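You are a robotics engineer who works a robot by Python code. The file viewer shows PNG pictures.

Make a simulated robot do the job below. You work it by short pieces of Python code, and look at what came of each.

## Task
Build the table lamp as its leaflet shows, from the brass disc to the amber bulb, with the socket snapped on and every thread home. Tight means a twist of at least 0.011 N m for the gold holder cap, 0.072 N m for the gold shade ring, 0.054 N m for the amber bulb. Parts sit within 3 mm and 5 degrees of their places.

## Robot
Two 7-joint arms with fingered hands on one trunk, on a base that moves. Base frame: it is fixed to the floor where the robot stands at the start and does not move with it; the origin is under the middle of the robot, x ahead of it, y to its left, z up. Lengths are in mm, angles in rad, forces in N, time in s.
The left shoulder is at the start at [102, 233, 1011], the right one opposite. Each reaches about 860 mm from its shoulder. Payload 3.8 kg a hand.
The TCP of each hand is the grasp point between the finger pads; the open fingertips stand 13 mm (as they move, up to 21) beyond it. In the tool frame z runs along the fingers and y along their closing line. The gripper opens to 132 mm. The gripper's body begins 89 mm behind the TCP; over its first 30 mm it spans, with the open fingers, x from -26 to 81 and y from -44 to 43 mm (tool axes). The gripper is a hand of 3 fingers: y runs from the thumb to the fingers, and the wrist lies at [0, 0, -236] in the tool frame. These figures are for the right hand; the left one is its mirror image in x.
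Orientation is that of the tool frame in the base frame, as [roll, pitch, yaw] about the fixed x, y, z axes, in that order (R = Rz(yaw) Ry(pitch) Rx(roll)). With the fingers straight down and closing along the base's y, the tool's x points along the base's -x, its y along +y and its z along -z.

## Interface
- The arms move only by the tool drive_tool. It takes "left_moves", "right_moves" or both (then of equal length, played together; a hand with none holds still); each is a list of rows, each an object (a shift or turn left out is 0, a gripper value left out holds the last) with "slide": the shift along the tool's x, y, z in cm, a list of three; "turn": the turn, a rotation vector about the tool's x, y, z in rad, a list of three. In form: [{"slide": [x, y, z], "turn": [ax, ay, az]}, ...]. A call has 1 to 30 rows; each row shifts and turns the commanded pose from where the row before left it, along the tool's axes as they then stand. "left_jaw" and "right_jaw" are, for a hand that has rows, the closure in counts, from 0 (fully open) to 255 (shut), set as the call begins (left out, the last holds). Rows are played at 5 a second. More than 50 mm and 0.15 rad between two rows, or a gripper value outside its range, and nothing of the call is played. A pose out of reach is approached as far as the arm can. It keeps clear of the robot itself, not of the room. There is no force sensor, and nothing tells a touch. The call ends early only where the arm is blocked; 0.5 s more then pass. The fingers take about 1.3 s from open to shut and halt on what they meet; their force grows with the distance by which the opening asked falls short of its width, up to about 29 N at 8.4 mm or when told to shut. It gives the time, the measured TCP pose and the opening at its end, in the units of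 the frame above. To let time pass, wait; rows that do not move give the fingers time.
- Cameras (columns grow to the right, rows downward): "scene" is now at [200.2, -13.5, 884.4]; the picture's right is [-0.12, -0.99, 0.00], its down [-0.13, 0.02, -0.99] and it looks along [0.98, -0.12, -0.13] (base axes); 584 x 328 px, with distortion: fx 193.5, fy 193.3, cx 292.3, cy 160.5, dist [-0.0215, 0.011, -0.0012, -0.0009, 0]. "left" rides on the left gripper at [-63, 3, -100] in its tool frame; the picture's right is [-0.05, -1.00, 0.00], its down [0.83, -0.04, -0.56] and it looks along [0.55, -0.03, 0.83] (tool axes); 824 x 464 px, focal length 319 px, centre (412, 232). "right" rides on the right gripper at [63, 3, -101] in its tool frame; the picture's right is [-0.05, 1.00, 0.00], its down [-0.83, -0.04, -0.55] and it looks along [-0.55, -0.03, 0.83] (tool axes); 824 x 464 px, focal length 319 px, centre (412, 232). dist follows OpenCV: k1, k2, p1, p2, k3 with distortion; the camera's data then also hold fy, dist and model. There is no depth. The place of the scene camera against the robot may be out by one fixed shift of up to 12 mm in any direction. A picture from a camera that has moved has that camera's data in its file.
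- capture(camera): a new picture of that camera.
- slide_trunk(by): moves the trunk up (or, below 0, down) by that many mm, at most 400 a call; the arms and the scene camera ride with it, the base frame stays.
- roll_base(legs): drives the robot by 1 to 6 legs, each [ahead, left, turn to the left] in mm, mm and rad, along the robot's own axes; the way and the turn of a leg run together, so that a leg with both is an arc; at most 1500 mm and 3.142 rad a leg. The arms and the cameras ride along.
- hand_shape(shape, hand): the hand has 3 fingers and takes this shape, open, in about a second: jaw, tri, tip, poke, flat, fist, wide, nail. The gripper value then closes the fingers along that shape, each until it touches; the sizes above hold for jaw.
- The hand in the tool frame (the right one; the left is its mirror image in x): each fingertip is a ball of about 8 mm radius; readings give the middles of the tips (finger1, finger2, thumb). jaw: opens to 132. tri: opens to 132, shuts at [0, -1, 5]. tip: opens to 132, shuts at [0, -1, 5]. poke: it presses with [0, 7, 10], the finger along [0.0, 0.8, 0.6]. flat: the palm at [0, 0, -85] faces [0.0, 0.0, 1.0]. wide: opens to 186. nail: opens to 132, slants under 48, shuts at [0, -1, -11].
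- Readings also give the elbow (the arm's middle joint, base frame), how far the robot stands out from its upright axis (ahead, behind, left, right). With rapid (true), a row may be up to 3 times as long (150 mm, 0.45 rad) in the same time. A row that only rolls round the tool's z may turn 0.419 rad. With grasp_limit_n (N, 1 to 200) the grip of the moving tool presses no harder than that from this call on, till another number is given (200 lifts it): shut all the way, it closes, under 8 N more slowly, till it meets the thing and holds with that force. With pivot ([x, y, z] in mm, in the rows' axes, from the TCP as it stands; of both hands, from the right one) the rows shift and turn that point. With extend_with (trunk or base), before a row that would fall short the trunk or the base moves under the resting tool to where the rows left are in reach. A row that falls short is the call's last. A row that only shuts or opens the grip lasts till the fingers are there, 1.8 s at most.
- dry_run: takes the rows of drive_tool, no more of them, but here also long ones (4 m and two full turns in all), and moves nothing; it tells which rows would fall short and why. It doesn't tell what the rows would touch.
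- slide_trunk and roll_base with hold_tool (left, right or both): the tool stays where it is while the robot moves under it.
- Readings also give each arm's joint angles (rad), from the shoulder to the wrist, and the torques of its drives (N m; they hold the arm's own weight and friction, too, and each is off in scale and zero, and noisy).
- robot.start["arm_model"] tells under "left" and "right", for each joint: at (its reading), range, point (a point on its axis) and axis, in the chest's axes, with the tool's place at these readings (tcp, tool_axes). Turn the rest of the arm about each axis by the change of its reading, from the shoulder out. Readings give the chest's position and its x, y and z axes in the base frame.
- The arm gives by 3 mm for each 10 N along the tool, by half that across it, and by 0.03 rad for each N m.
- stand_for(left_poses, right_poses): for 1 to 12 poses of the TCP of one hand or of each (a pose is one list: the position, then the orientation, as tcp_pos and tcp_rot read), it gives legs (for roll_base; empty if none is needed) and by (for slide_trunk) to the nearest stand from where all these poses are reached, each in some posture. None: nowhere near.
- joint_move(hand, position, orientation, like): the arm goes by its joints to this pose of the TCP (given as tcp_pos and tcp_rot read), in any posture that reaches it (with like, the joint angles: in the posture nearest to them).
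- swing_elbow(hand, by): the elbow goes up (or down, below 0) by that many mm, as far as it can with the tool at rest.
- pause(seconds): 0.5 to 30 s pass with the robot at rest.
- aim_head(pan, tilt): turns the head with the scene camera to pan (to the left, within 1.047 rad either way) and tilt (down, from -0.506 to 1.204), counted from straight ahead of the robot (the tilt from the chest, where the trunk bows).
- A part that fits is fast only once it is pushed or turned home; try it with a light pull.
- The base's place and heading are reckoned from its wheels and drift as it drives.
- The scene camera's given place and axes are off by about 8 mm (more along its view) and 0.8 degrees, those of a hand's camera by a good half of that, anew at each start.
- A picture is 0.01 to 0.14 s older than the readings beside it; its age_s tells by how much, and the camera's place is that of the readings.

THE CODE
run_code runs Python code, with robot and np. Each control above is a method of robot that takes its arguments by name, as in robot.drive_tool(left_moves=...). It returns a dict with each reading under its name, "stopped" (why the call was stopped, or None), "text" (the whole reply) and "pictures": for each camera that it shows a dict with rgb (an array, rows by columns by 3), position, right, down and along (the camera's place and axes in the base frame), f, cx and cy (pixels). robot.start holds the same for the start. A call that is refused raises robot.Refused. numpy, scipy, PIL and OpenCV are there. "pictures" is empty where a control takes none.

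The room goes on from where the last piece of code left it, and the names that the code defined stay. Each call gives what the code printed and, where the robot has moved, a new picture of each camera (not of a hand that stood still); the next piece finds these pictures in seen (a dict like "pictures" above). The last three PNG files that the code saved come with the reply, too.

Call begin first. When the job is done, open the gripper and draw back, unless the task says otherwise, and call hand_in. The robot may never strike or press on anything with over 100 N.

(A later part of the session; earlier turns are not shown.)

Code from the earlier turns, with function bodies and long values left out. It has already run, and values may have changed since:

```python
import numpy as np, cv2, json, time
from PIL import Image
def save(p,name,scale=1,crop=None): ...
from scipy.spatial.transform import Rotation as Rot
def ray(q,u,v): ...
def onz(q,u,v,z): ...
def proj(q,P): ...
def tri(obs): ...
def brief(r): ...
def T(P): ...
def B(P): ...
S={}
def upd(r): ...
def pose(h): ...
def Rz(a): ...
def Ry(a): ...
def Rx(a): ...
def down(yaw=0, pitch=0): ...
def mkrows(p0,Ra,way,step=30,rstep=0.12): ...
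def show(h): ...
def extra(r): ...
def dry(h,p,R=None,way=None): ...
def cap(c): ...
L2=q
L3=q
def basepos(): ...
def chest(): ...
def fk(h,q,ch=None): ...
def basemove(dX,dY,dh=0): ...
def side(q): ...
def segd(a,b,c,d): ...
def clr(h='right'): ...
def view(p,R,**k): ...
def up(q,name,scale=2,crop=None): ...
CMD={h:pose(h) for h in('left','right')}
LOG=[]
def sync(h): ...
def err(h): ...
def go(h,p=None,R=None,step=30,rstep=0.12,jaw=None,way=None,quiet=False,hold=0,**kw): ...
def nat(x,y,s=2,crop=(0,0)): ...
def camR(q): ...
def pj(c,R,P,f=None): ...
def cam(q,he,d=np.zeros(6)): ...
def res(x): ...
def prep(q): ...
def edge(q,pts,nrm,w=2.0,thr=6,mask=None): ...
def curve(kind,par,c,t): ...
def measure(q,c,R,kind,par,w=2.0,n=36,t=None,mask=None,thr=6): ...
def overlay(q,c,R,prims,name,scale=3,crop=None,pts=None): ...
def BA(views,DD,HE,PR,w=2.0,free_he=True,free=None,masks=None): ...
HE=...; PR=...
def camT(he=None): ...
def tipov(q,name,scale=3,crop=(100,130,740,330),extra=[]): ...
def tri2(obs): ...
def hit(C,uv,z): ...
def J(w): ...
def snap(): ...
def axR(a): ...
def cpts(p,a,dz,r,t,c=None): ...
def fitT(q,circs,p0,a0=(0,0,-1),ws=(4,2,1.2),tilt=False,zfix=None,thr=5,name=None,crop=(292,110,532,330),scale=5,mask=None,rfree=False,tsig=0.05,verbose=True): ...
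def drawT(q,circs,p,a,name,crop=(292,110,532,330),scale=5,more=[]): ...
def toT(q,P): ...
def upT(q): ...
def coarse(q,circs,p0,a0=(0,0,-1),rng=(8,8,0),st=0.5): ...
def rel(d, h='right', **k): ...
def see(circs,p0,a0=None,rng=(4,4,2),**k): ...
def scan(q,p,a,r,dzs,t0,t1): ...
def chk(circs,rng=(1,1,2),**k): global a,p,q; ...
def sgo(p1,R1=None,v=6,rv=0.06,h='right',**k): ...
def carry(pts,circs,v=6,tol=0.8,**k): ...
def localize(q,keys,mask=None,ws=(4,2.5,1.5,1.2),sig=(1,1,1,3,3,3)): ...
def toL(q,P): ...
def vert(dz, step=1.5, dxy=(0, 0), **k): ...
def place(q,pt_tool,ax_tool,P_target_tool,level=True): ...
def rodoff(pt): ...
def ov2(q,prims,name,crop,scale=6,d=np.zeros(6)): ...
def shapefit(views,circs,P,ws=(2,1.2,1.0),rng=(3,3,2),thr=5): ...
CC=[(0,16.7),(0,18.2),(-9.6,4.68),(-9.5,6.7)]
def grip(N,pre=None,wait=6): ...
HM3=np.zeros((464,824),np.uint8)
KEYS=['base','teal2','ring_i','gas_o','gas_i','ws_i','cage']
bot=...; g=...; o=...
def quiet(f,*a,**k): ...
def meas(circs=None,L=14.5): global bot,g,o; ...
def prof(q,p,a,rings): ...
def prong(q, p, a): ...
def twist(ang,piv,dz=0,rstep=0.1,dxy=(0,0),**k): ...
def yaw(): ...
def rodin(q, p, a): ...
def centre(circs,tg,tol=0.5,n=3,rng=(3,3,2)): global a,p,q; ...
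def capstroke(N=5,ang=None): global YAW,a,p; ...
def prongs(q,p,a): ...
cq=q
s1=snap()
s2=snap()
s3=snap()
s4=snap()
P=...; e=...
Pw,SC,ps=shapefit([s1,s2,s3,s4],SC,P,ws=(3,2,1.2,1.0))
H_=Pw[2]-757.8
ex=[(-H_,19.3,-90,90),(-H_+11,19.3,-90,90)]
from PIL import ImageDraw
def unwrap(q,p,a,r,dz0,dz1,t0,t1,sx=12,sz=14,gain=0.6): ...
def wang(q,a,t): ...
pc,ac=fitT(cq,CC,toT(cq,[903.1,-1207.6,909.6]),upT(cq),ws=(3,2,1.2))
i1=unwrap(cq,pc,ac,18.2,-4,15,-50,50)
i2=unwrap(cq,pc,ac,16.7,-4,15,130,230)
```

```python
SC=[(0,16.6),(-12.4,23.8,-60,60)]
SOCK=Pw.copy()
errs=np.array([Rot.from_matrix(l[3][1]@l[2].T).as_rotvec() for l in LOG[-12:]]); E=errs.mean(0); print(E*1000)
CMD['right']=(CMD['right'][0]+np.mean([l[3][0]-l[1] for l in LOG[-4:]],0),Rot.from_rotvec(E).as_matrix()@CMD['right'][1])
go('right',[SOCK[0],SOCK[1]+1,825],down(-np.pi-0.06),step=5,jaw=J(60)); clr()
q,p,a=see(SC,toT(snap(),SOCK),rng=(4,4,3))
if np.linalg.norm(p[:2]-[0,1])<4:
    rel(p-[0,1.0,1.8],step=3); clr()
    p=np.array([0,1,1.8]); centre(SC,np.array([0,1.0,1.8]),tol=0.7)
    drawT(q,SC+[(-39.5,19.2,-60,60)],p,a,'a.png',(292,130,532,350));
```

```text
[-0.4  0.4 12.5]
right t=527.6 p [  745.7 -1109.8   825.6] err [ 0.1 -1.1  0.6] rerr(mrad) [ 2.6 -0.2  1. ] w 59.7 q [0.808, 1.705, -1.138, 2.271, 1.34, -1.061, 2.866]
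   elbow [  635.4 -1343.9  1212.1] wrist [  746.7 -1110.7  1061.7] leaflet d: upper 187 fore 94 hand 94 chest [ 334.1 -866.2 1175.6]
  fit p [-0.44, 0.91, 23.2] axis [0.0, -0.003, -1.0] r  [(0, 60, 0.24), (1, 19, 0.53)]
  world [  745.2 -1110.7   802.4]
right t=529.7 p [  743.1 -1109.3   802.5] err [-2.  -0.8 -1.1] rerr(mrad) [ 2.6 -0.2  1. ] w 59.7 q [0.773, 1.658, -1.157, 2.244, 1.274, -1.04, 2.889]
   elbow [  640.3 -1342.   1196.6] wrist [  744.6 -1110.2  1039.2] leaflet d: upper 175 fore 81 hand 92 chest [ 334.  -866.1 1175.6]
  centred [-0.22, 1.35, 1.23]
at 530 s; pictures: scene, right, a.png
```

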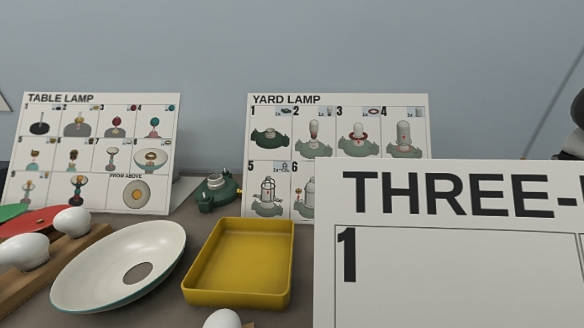

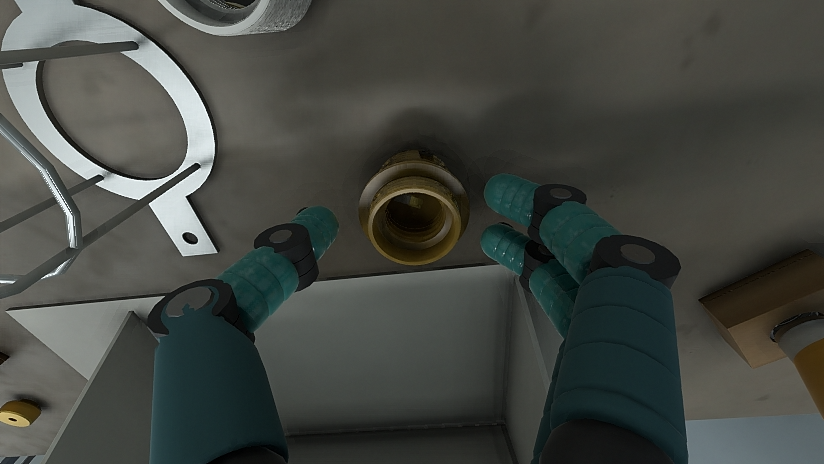

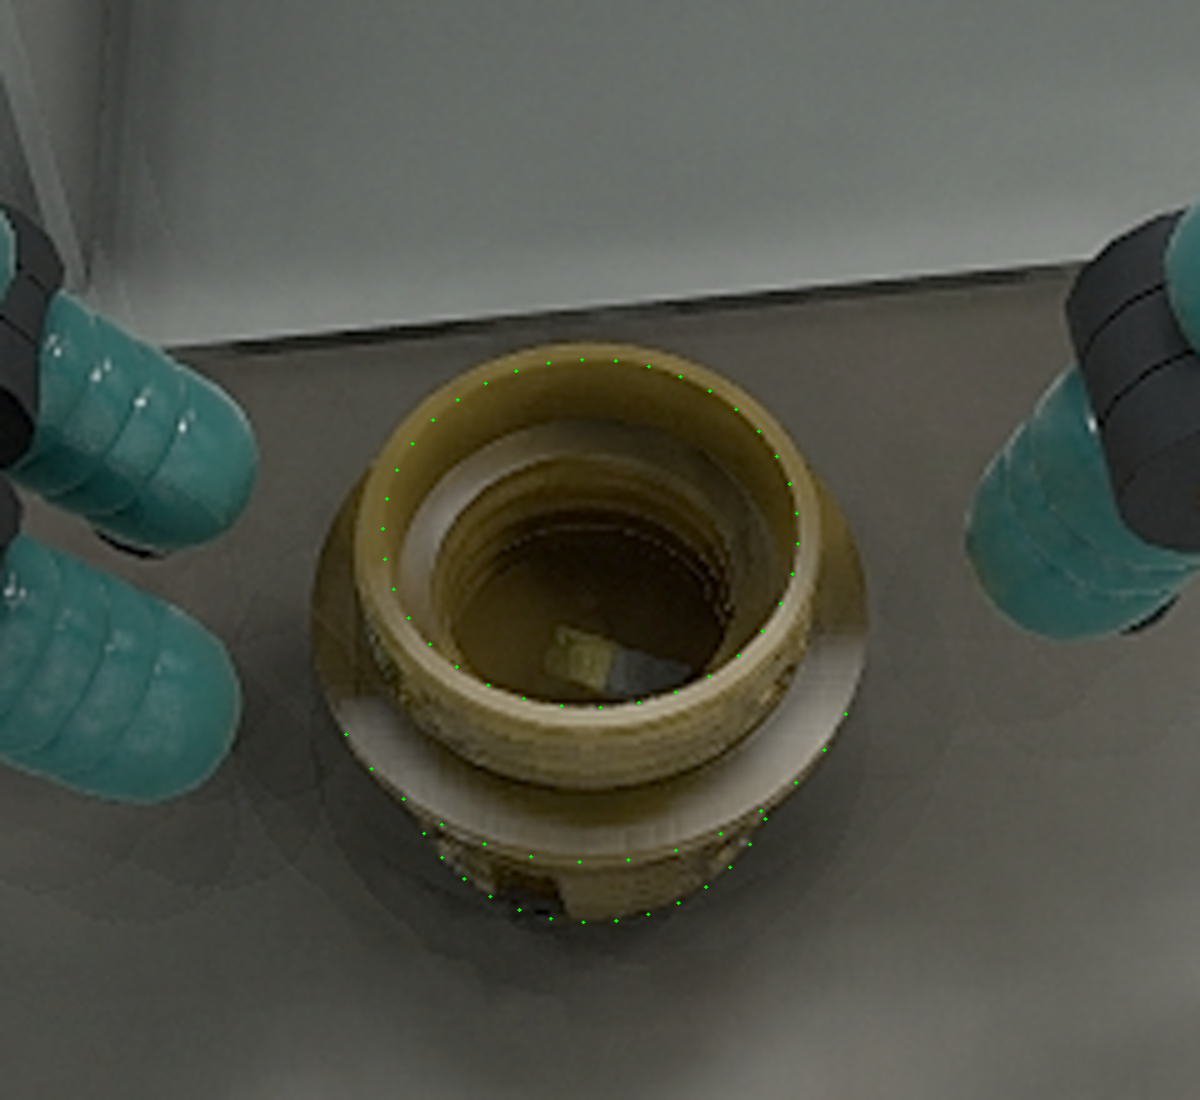

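```python
SC=[(0,16.6),(-12.4,23.8,-50,50),(-39.5,19.2,-8,45)]
grip(14,pre=48)
chk(SC,rng=(2,2,2))
ok=carry([CMD['right'][0]+[0,0,8],[760,-1115,870]],SC,v=8,tol=1.5); chk(SC,name='a.png',crop=(292,130,532,350))
Image.fromarray(unwrap(q,p,a,19.2,-45,-22,-60,40)).save('b.png')
```

```text
grip 31.2 [[11.4, 23.6, 6.0], [-11.7, 25.2, 4.3], [-0.2, -24.3, 4.0]]
  t=532.6 w=31.2 z=803.4 [-0.67, 1.41, 2.36] [0.017, 0.042, -0.999] [[11.4, 23.6, 6.0], [-11.7, 25.2, 4.3], [-0.2, -24.3, 4.0]]
  t=533.6 w=31.2 z=810.7 [-0.36, 1.47, 2.0] [0.011, 0.034, -0.999] [[11.4, 23.6, 6.0], [-11.7, 25.2, 6.6], [-0.2, -24.3, 4.0]]
  t=536.3 w=30.9 z=870.3 [-0.16, 1.19, 1.6] [0.012, 0.025, -1.0] [[11.4, 23.6, 6.0], [-11.7, 25.0, 5.8], [-0.2, -24.3, 4.0]]
  t=536.3 w=30.9 z=870.3 [-0.1, 1.19, 1.53] [0.012, 0.025, -1.0] [[11.4, 23.6, 6.0], [-11.7, 25.0, 5.8], [-0.2, -24.3, 4.0]]
at 536 s; pictures: scene, right, a.png, b.png
```

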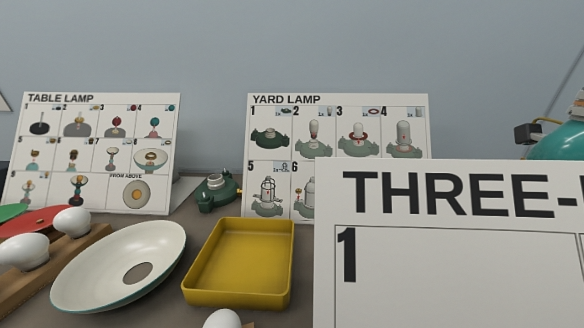

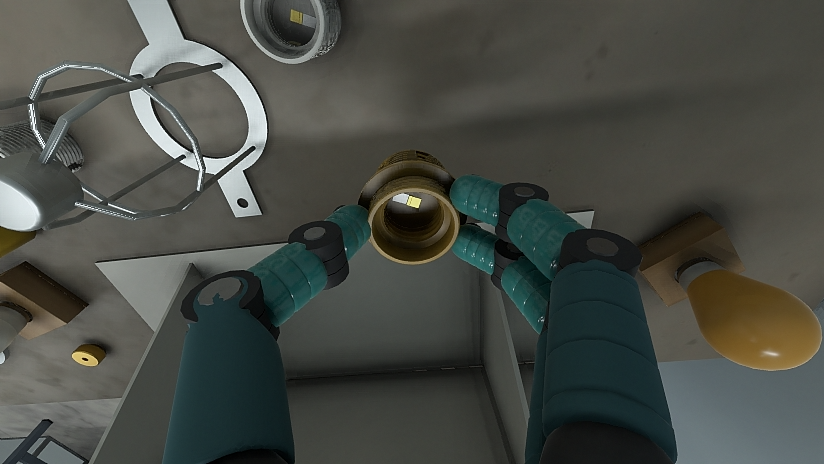

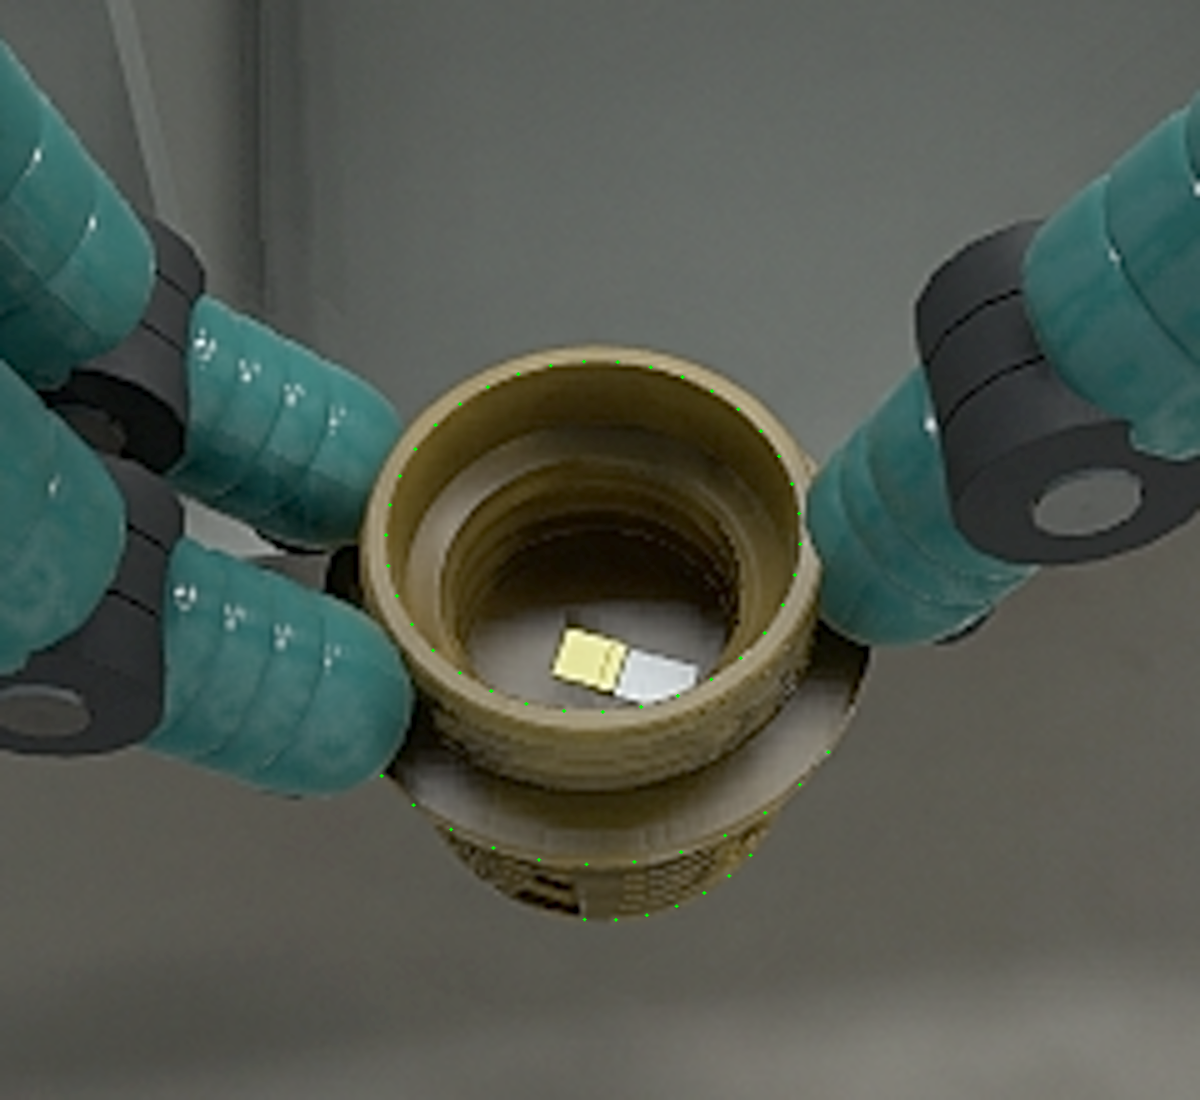

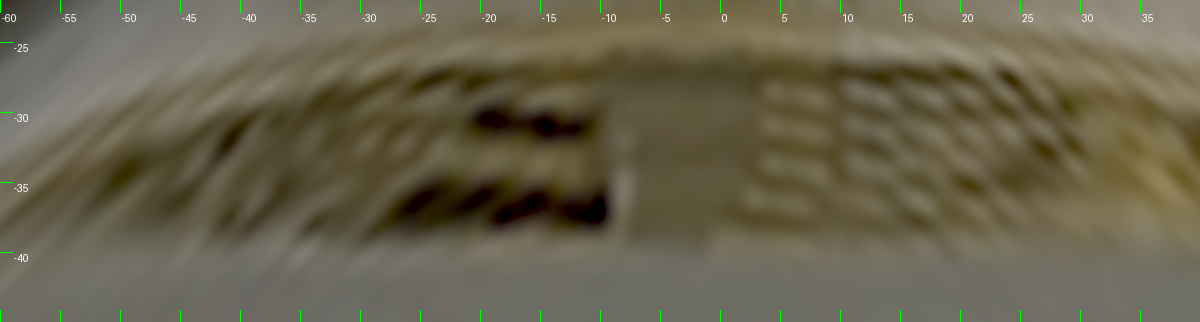

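```python
ok=carry([[790,-1130,975]],SC,v=12,tol=1.5)
y0=-0.864; Rs=down(y0); xw=Rs[:,0]
CAPW=np.array([903.2,-1208.3,909.5])
sgo([850,-1230,985],down(-2.0),v=10,rv=0.1); chk(SC)
sgo(CAPW-xw*44+[0,0,66],Rs,v=10,rv=0.1); chk(SC); clr()
pd,ad=p,a
localize(q,KEYS,HM3)
pc=coarse(q,CC,toL(q,CAPW),upT(q),(3,3,1)); pc,ac=fitT(q,CC,pc,upT(q),ws=(1.5,1.2)); print('cap',q['lp']+q['lR']@pc,toL(q,CAPW))
drawT(q,SC,pd,ad,'a.png',(312,170,512,440),4.5,more=[(CC,pc,ac)]);
i1=unwrap(q,pc,ac,18.2,-4,15,-70,30); i2=unwrap(q,pc,ac,16.7,-4,15,110,210); i3=unwrap(q,pd,ad,19.2,-45,-22,-70,30)
Image.fromarray(np.vstack([i1,i2,i3])).save('b.png'); print(wang(q,ac,0))
```

```text
t=539.8 w=30.9 z=975.3 [-0.1, 1.19, 1.6] [0.012, 0.029, -1.0] [[12.1, 23.5, 4.7], [-11.7, 25.0, 5.8], [-0.2, -24.3, 4.0]]
right t=544.0 p [  848.3 -1231.1   985.1] err [-1.7 -1.1  0.1] rerr(mrad) [ 2.9  1.5 -4.6] w 31.5 q [0.937, 1.976, -0.967, 1.827, 1.895, -1.307, 0.956]
  t=544.0 w=31.5 z=985.1 [-0.36, 0.71, 1.9] [0.01, 0.018, -1.0] [[12.1, 23.5, 4.7], [-11.9, 24.4, 5.0], [-0.2, -24.3, 4.0]]
right t=548.1 p [  931.9 -1242.2   976. ] err [ 0.2 -0.5  0.5] rerr(mrad) [ 1.  -1.2  1.6] w 31.3 q [1.1, 1.724, -1.016, 1.449, 1.792, -1.459, -0.314]
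  t=548.1 w=31.3 z=976.0 [-0.35, 0.3, 1.75] [0.001, 0.008, -1.0] [[12.5, 22.9, 4.7], [-11.9, 24.4, 5.0], [0.3, -24.6, 3.8]]
   elbow [  645.8 -1328.1  1237.6] wrist [  930.4 -1240.4  1211.8] leaflet d: upper 200 fore 216 hand 276 chest [ 333.7 -863.  1173.2]
  loc [-0.2  1.7 -0.  -4.3 -2.1 -0.2] [('base', 47, 0.2), ('teal2', 35, 0.26)]
  fit p [43.88, -0.37, 65.73] axis [0.0, 0.002, -1.0] r  [(0, 55, 0.28), (1, 57, 0.28), (2, 54, 0.5), (3, 58, 0.27)]
cap [  903.1 -1207.7   910. ] [43.3 -0.7 66.3]
130.57772782693263
at 548 s; pictures: scene, right, a.png, b.png
```

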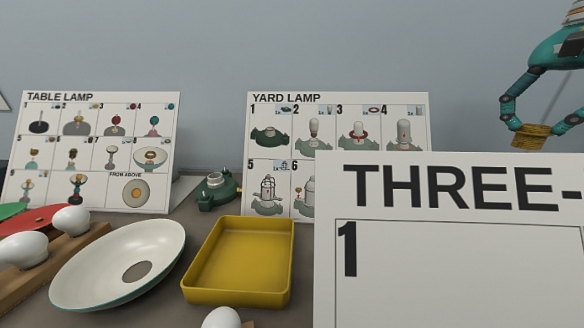

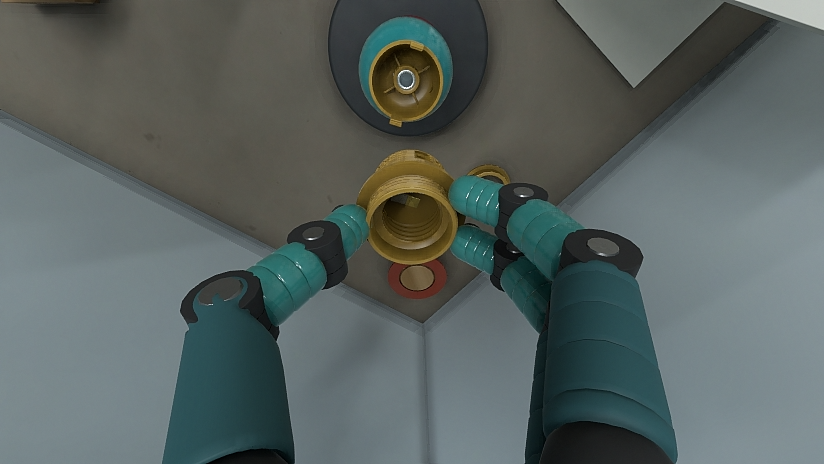

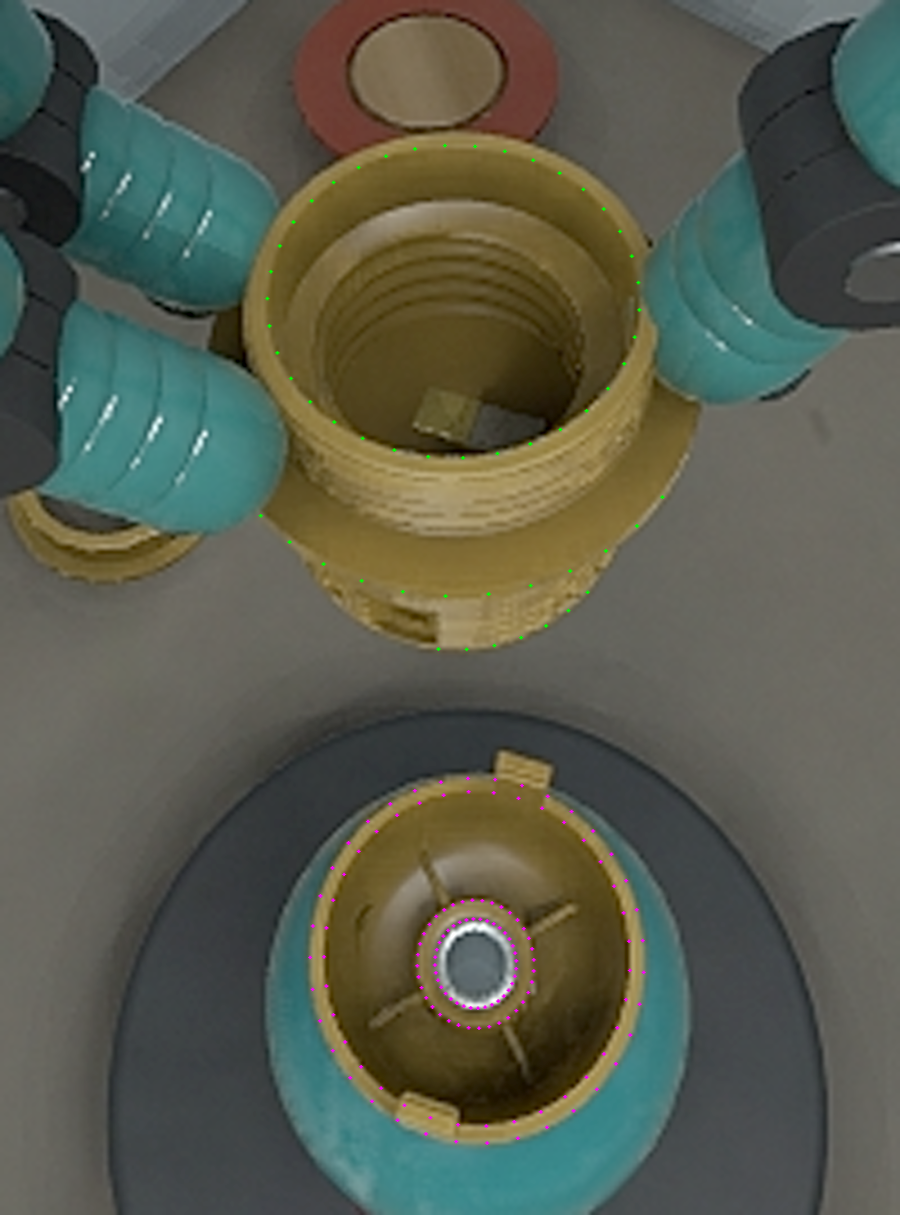

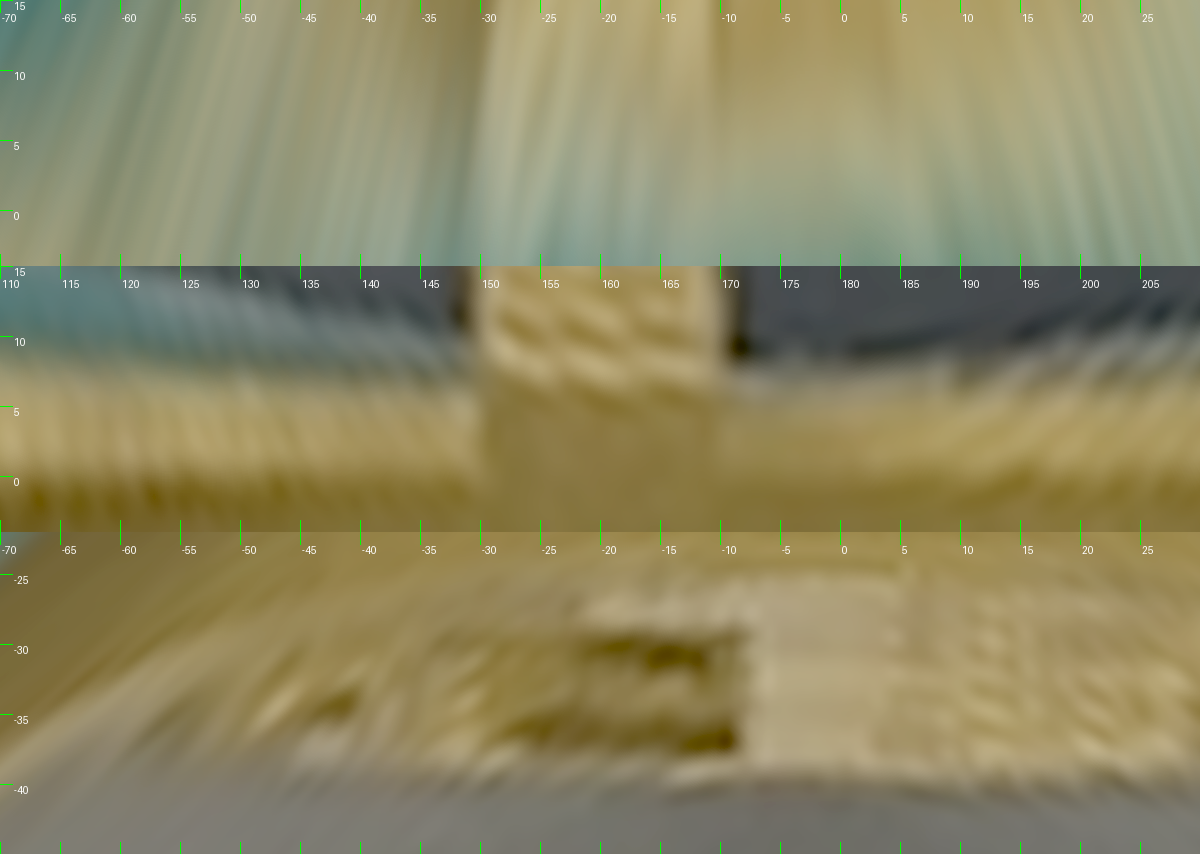

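```python
PR['teal2']=['s',[*(q['lp']+q['lR']@fitT(q,[(0,-28)],toL(q,PR['teal2'][1][:3]),ac,ws=(1.5,1.2))[0]),28]]; print(PR['teal2'])
CAPW=q['lp']+q['lR']@pc
HM3=np.zeros((464,824),np.uint8); cv2.fillPoly(HM3,[np.array([[356,200],[380,150],[445,146],[460,172],[545,178],[645,240],[685,464],[160,464],[175,290],[280,225],[330,200]])],1)
def off2(P,circs,L):
    global bot,o,g
    quiet(chk,circs,rng=(0.5,0.5,0.5)); bot=p-L*a; quiet(localize,q,KEYS,HM3)
    u=q['lR'].T@[0,0,1.]; d=toL(q,P)-bot; o=d-u*(d@u); g=-d@u
    print('  t=%.1f off'%S['time_s'],np.round(o[:2],2).tolist(),'gap %.2f'%g,'in hand',np.round(p,2).tolist(),'tilt',np.round((a-u)[:2],3).tolist(),'w',S['right_grip_width'],'tq',S['right_joint torques'],'dz %.1f'%(pose('right')[0][2]-CMD['right'][0][2]))
P1,R1=place(q,pd-39.5*ad,ad,pc+19*ac)
sgo(P1,R1,v=6,hold=1); off2(CAPW,SC,39.5)
for i in range(3):
    if np.linalg.norm(o)<0.4: break
    vert(0,1,o[:2]*0.6,quiet=True,hold=1); off2(CAPW,SC,39.5)
def sockview(name='a.png'): return drawT(q,[(0,16.6)],p,a,name,(342,190,482,360),6,more=[([(0,18.2,-90,90)],toL(q,CAPW),upT(q))])
sockview();
```

```text
fit p [43.09, -1.18, 107.08] axis [0.0, 0.002, -1.0] r  [(0, 57, 0.3)]
['s', [np.float64(903.151502501184), np.float64(-1208.9179824280588), np.float64(868.700360332118), 28]]
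right t=551.0 p [  901.1 -1209.6   969.9] err [-1.6 -0.9 -0.1] rerr(mrad) [ 1.3  0.1 -0.4] w 31.3 q [1.068, 1.78, -1.005, 1.648, 1.806, -1.401, -0.173]
  t=551.0 off [-0.93, 0.71] gap 18.21 in hand [-0.29, 0.31, 1.66] tilt [0.002, 0.004] w 31.3 tq [7.23, 11.55, 4.94, -0.88, 0.03, 0.2, 0.06] dz -0.1
  t=551.7 off [0.27, 0.7] gap 18.18 in hand [-0.27, 0.31, 1.64] tilt [0.002, 0.001] w 31.3 tq [7.45, 10.56, 5.06, -1.19, -0.15, 0.14, 0.07] dz 0.7
  t=552.2 off [0.05, 0.33] gap 17.74 in hand [-0.29, 0.31, 1.66] tilt [0.001, 0.002] w 31.3 tq [8.09, 10.76, 5.13, -0.87, -0.12, 0.1, 0.1] dz 0.1
at 552 s; pictures: scene, right, a.png
```

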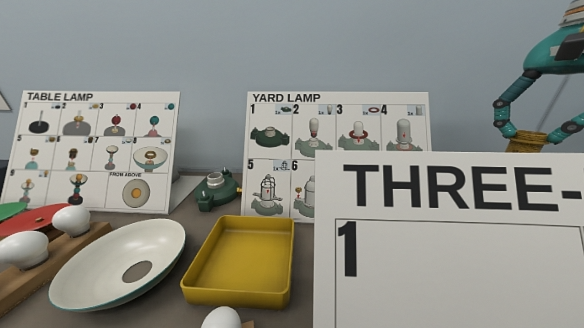

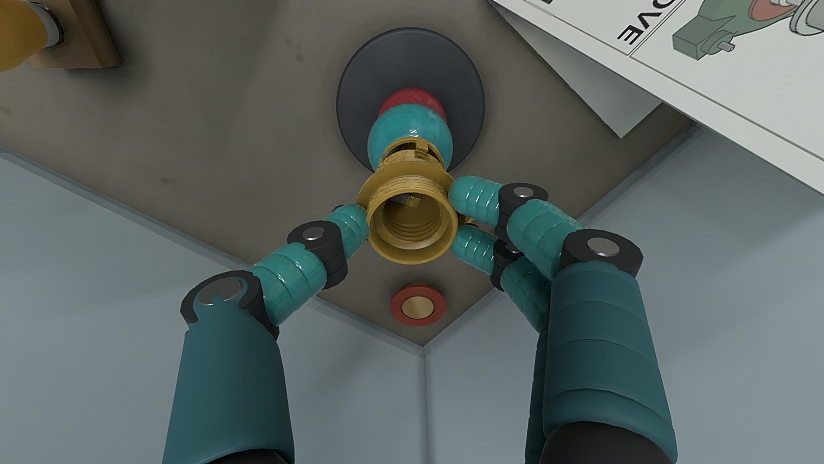

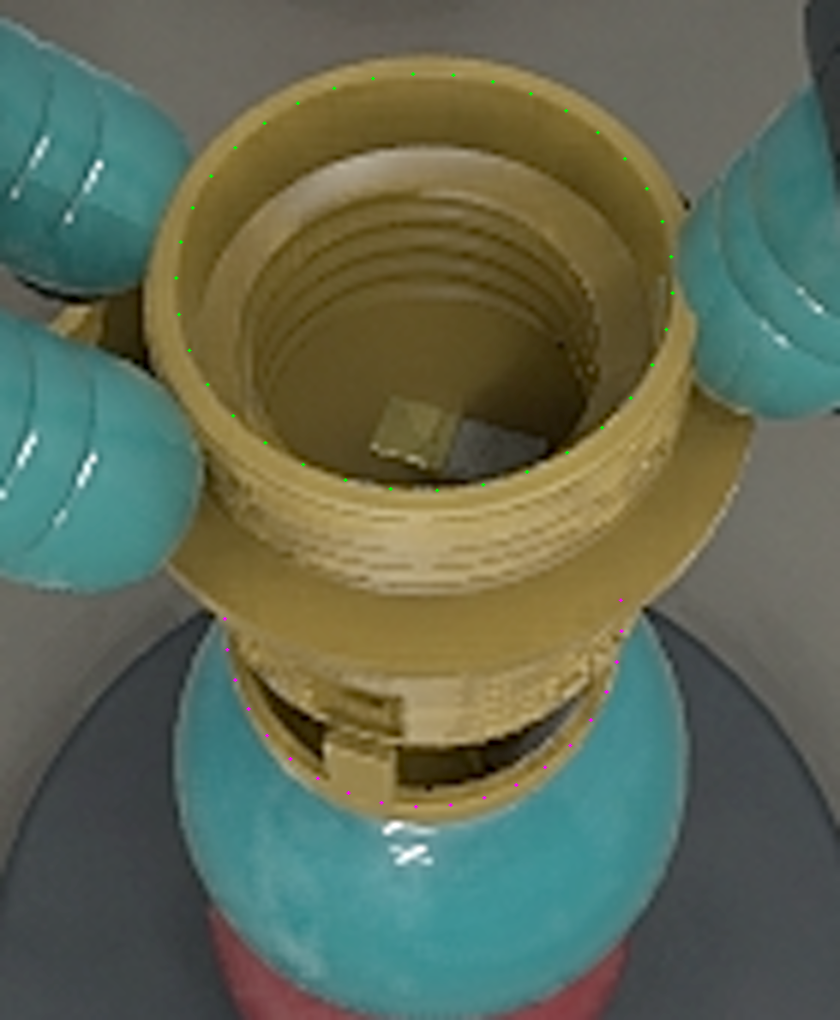

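```python
ims=[]
for i in range(7):
    g0=g
    vert(-2,1,o[:2]*0.4,quiet=True,hold=1); off2(CAPW,SC,39.5); ims.append(sockview(None)[480:900,180:660])
    if g0-g<0.7 and i>0 and pose('right')[0][2]-CMD['right'][0][2]>1.5: break
while len(ims)%4: ims.append(ims[-1]*0)
Image.fromarray(np.vstack([np.hstack(ims[i:i+4]) for i in range(0,len(ims),4)])).save('a.png')
```

```text
t=553.5 off [-0.73, 0.41] gap 15.84 in hand [-0.27, 0.32, 1.63] tilt [0.001, 0.004] w 31.3 tq [8.11, 10.62, 5.07, -1.04, -0.04, 0.13, 0.05] dz -0.7
  t=554.4 off [-0.6, 0.12] gap 14.94 in hand [-0.19, 0.36, 1.59] tilt [0.009, 0.002] w 31.6 tq [7.09, 10.42, 4.79, -0.97, -0.13, 0.16, 0.09] dz 1.7
  t=555.3 off [0.11, -0.21] gap 15.10 in hand [-0.08, 0.32, 1.4] tilt [0.011, 0.006] w 31.6 tq [6.97, 9.41, 4.15, -0.93, -0.23, 0.36, 0.06] dz 2.7
at 555 s; pictures: scene, right, a.png
```

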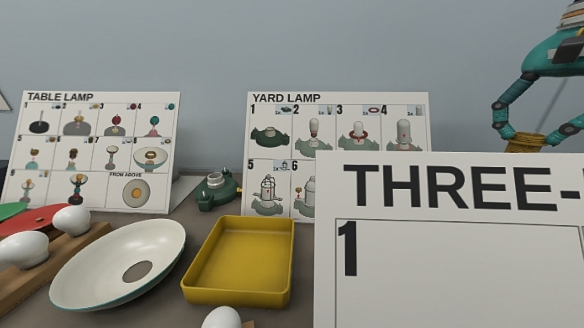

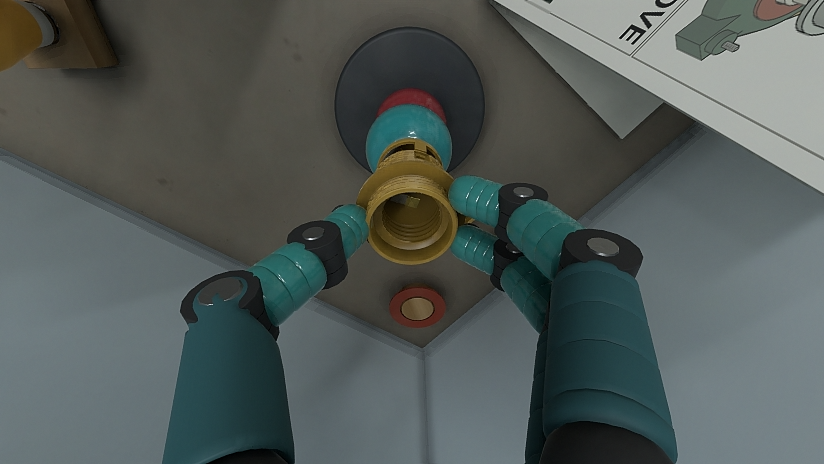

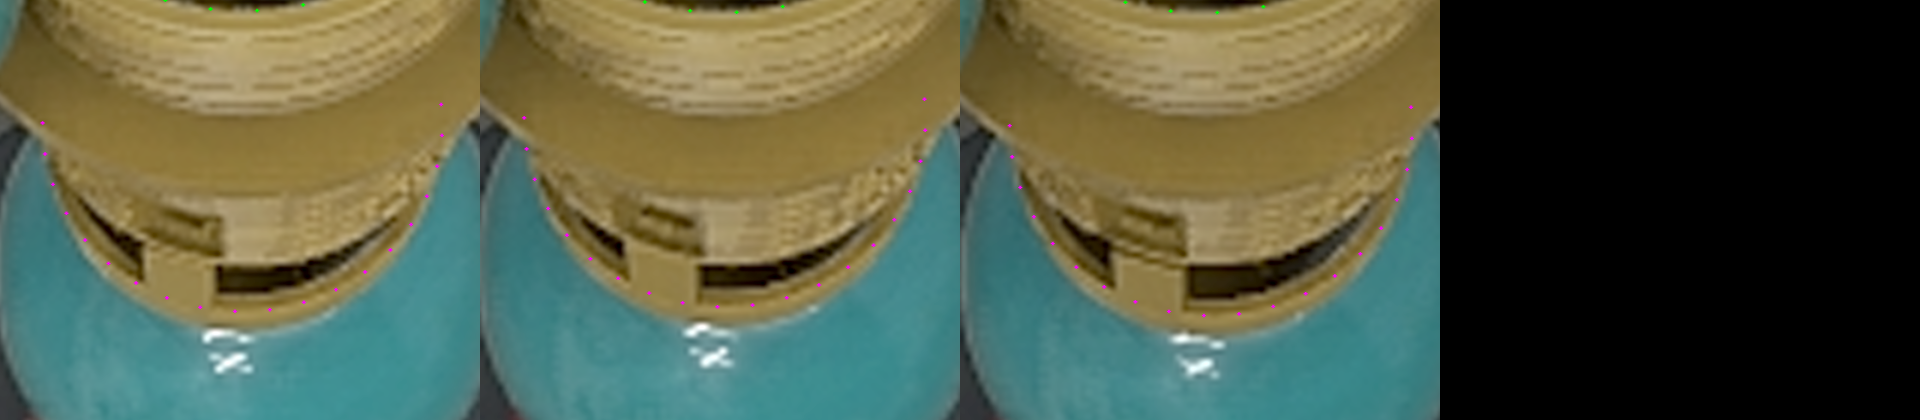

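```python
print(S.keys())
print(pose('right'), CMD['right'])
```

```text
dict_keys(['stopped', 'text', 'time_s', 'left_tcp_pos', 'left_tcp_rot', 'left_grip_width', 'left_shape', 'left_fingertips', 'left_joint angles', 'left_joint torques', 'left_elbow', 'right_tcp_pos', 'right_tcp_rot', 'right_grip_width', 'right_shape', 'right_fingertips', 'right_joint angles', 'right_joint torques', 'right_elbow', 'trunk travel left (down, up)', 'robot x, y, heading', 'stands out', 'chest position', 'chest axes', 'head pan, tilt', "right joints allow a turn about the tool's z of", "left joints allow a turn about the tool's z of"])
(array([  903. , -1208.7,   966.7]), array([[-0.6,  0.8,  0. ],
       [ 0.8,  0.6,  0. ],
       [ 0. ,  0. , -1. ]])) (array([  904.2, -1208.6,   964. ]), array([[-0.6,  0.8,  0. ],
       [ 0.8,  0.6,  0. ],
       [ 0. ,  0. , -1. ]]))
at 555 s; pictures: none, as the robot has not moved
```

```python
off2(CAPW,SC,39.5); sockview('a.png'); up(q,'b.png',2)
s=cap('scene'); save(s['rgb'],'c.png',2)
```

```text
t=555.3 off [0.08, -0.24] gap 15.13 in hand [-0.05, 0.32, 1.36] tilt [0.012, 0.005] w 31.6 tq [6.97, 9.41, 4.15, -0.93, -0.23, 0.36, 0.06] dz 2.7
at 555 s; pictures: a.png, b.png, c.png
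```

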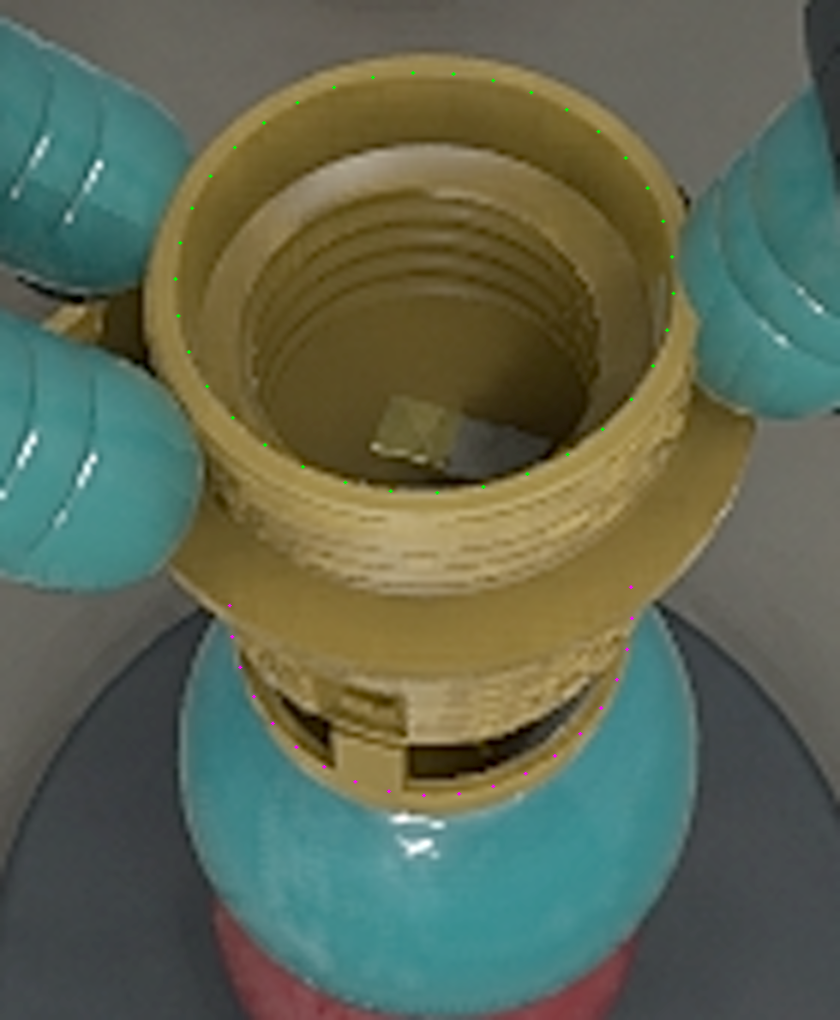

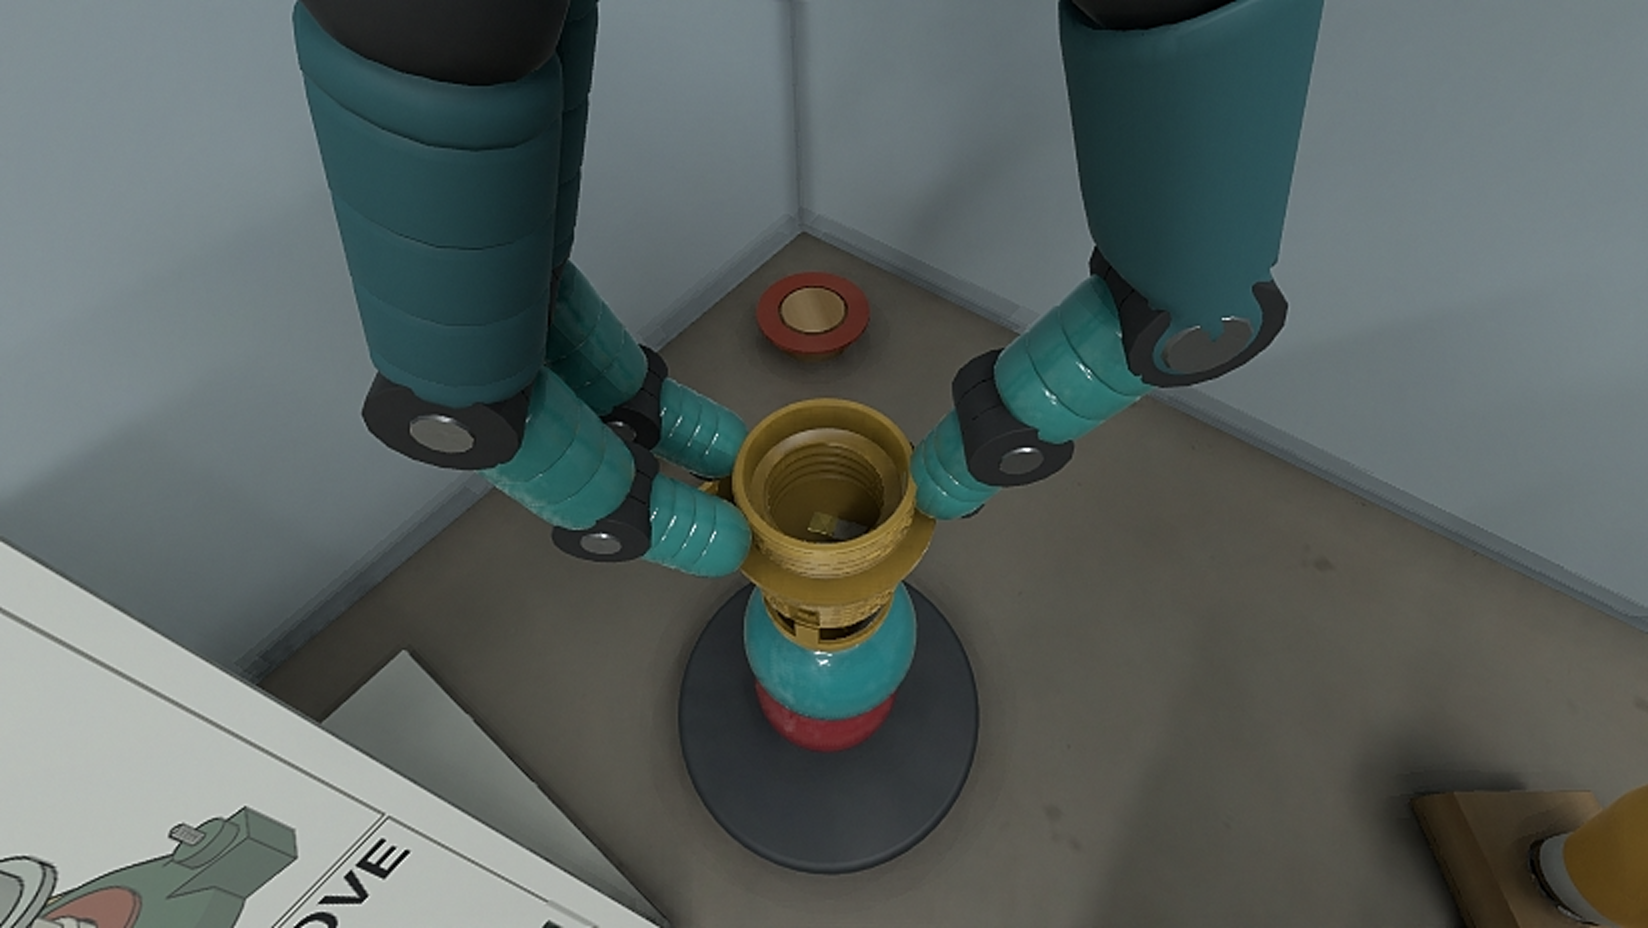

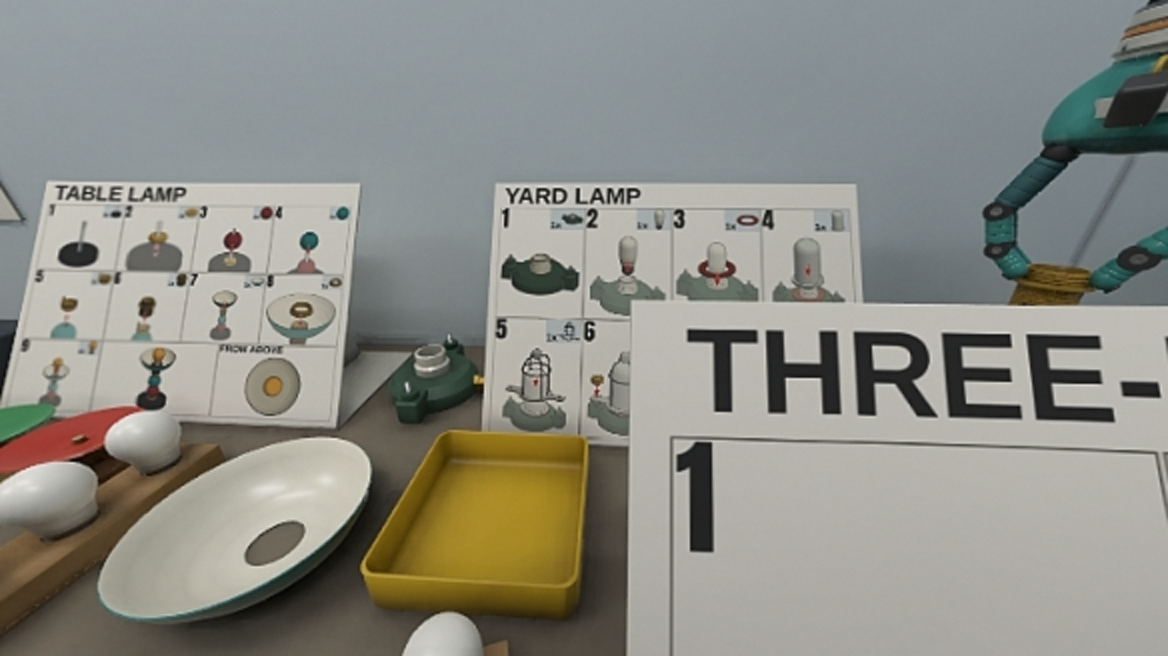

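```python
for i in range(3):
    vert(-1.0,quiet=True,hold=1); off2(CAPW,SC,39.5)
    if g<12: break
sockview('a.png')
```

```text
t=555.8 off [0.13, -0.4] gap 14.92 in hand [-0.14, 0.24, 1.35] tilt [0.01, 0.002] w 31.7 tq [5.04, 8.36, 3.31, -0.64, -0.12, 0.36, 0.06] dz 3.6
  t=556.3 off [0.08, -0.44] gap 14.83 in hand [-0.15, 0.11, 1.27] tilt [0.01, 0.0] w 32.0 tq [4.37, 7.87, 2.85, -0.41, -0.14, 0.39, 0.05] dz 4.5
  t=556.8 off [0.07, -0.43] gap 14.80 in hand [-0.16, 0.11, 1.27] tilt [0.01, 0.001] w 32.0 tq [4.74, 8.24, 2.84, -0.38, -0.06, 0.36, 0.07] dz 5.5
at 557 s; pictures: scene, a.png
```

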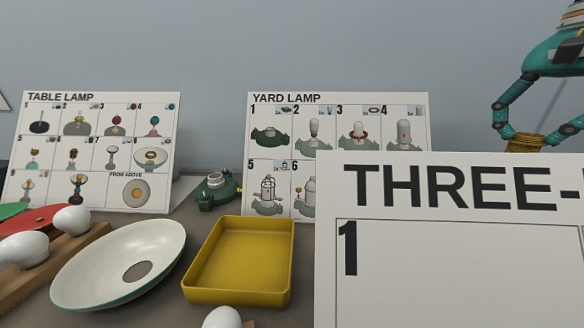

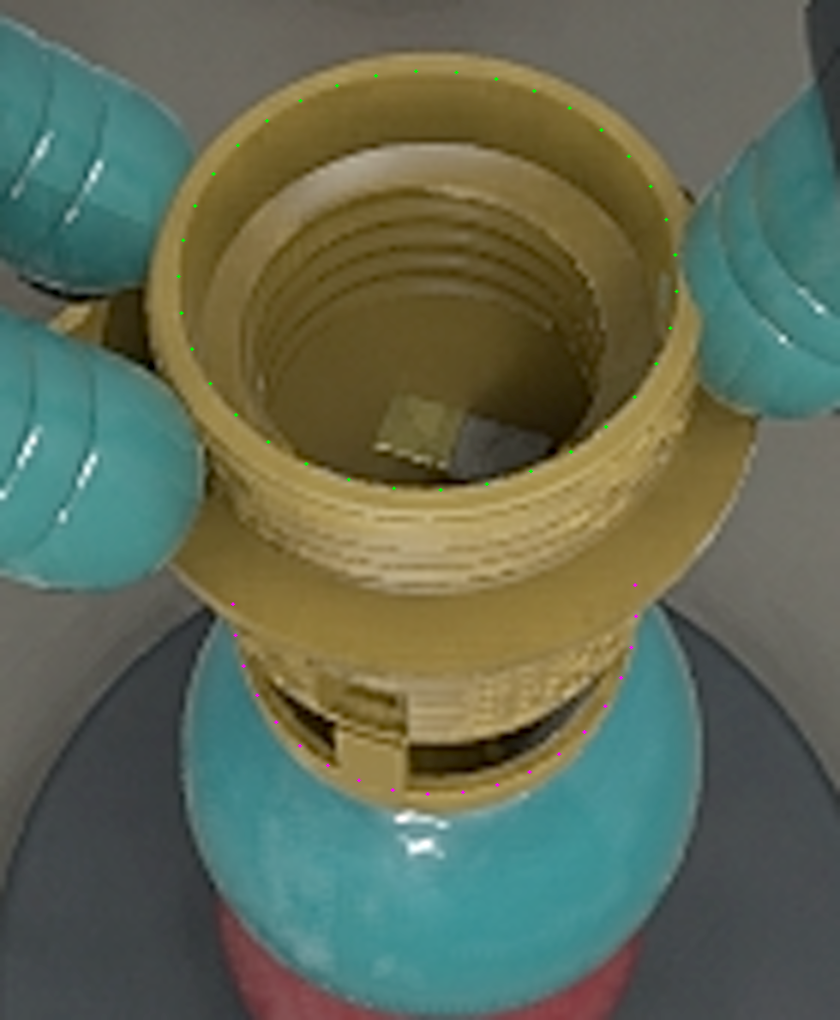

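```python
import os,glob
print(sorted(glob.glob('*.png')))
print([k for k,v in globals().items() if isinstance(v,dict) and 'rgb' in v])
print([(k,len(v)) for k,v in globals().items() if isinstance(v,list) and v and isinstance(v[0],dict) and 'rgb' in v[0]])
ims=[cap('right')['rgb'].astype(float) for i in range(6)]
m=np.mean(ims,0)[::-1,::-1]
c=m[285:335,375:455]
c=cv2.resize(c,None,fx=14,fy=14,interpolation=cv2.INTER_LANCZOS4)
Image.fromarray((255*(np.clip(c/200,0,1))**0.7).astype(np.uint8)).save('a.png')
```

```text
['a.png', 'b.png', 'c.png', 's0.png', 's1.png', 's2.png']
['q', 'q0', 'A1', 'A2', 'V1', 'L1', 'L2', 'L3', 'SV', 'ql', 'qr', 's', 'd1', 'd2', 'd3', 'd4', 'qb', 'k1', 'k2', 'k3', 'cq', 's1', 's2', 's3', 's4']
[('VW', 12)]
at 557 s; pictures: a.png
```

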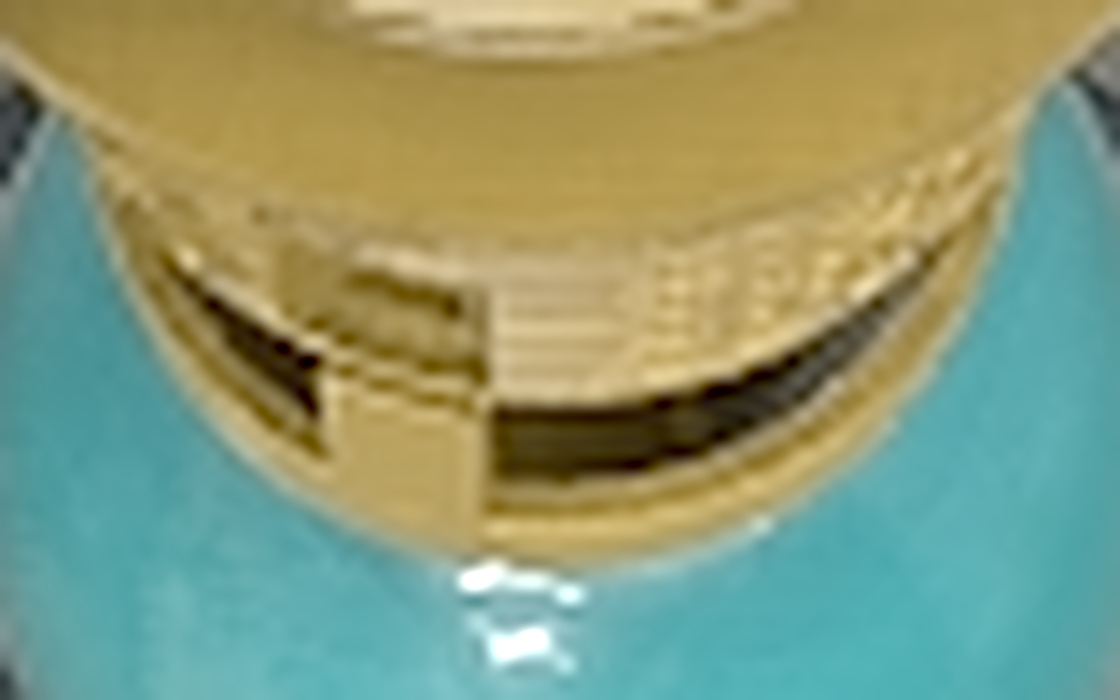

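```python
def tile(qs,crops,sc,name,flip=True):
    ts=[]
    for qq,cr in zip(qs,crops):
        im=qq['rgb'][::-1,::-1] if flip else qq['rgb']
        im=im[cr[1]:cr[3],cr[0]:cr[2]]
        ts.append(cv2.resize(np.ascontiguousarray(im),None,fx=sc,fy=sc,interpolation=cv2.INTER_CUBIC))
    hh=max(t.shape[0] for t in ts)
    Image.fromarray(np.hstack([np.pad(t,((0,hh-t.shape[0]),(0,4),(0,0))) for t in ts])).save(name)
tile([s1,s2],[(0,0,824,464)]*2,1,'a.png'); tile([s3,s4],[(0,0,824,464)]*2,1,'b.png'); tile([L2,L3],[(0,0,824,464)]*2,1,'c.png')
```

```text
at 557 s; pictures: a.png, b.png, c.png
```

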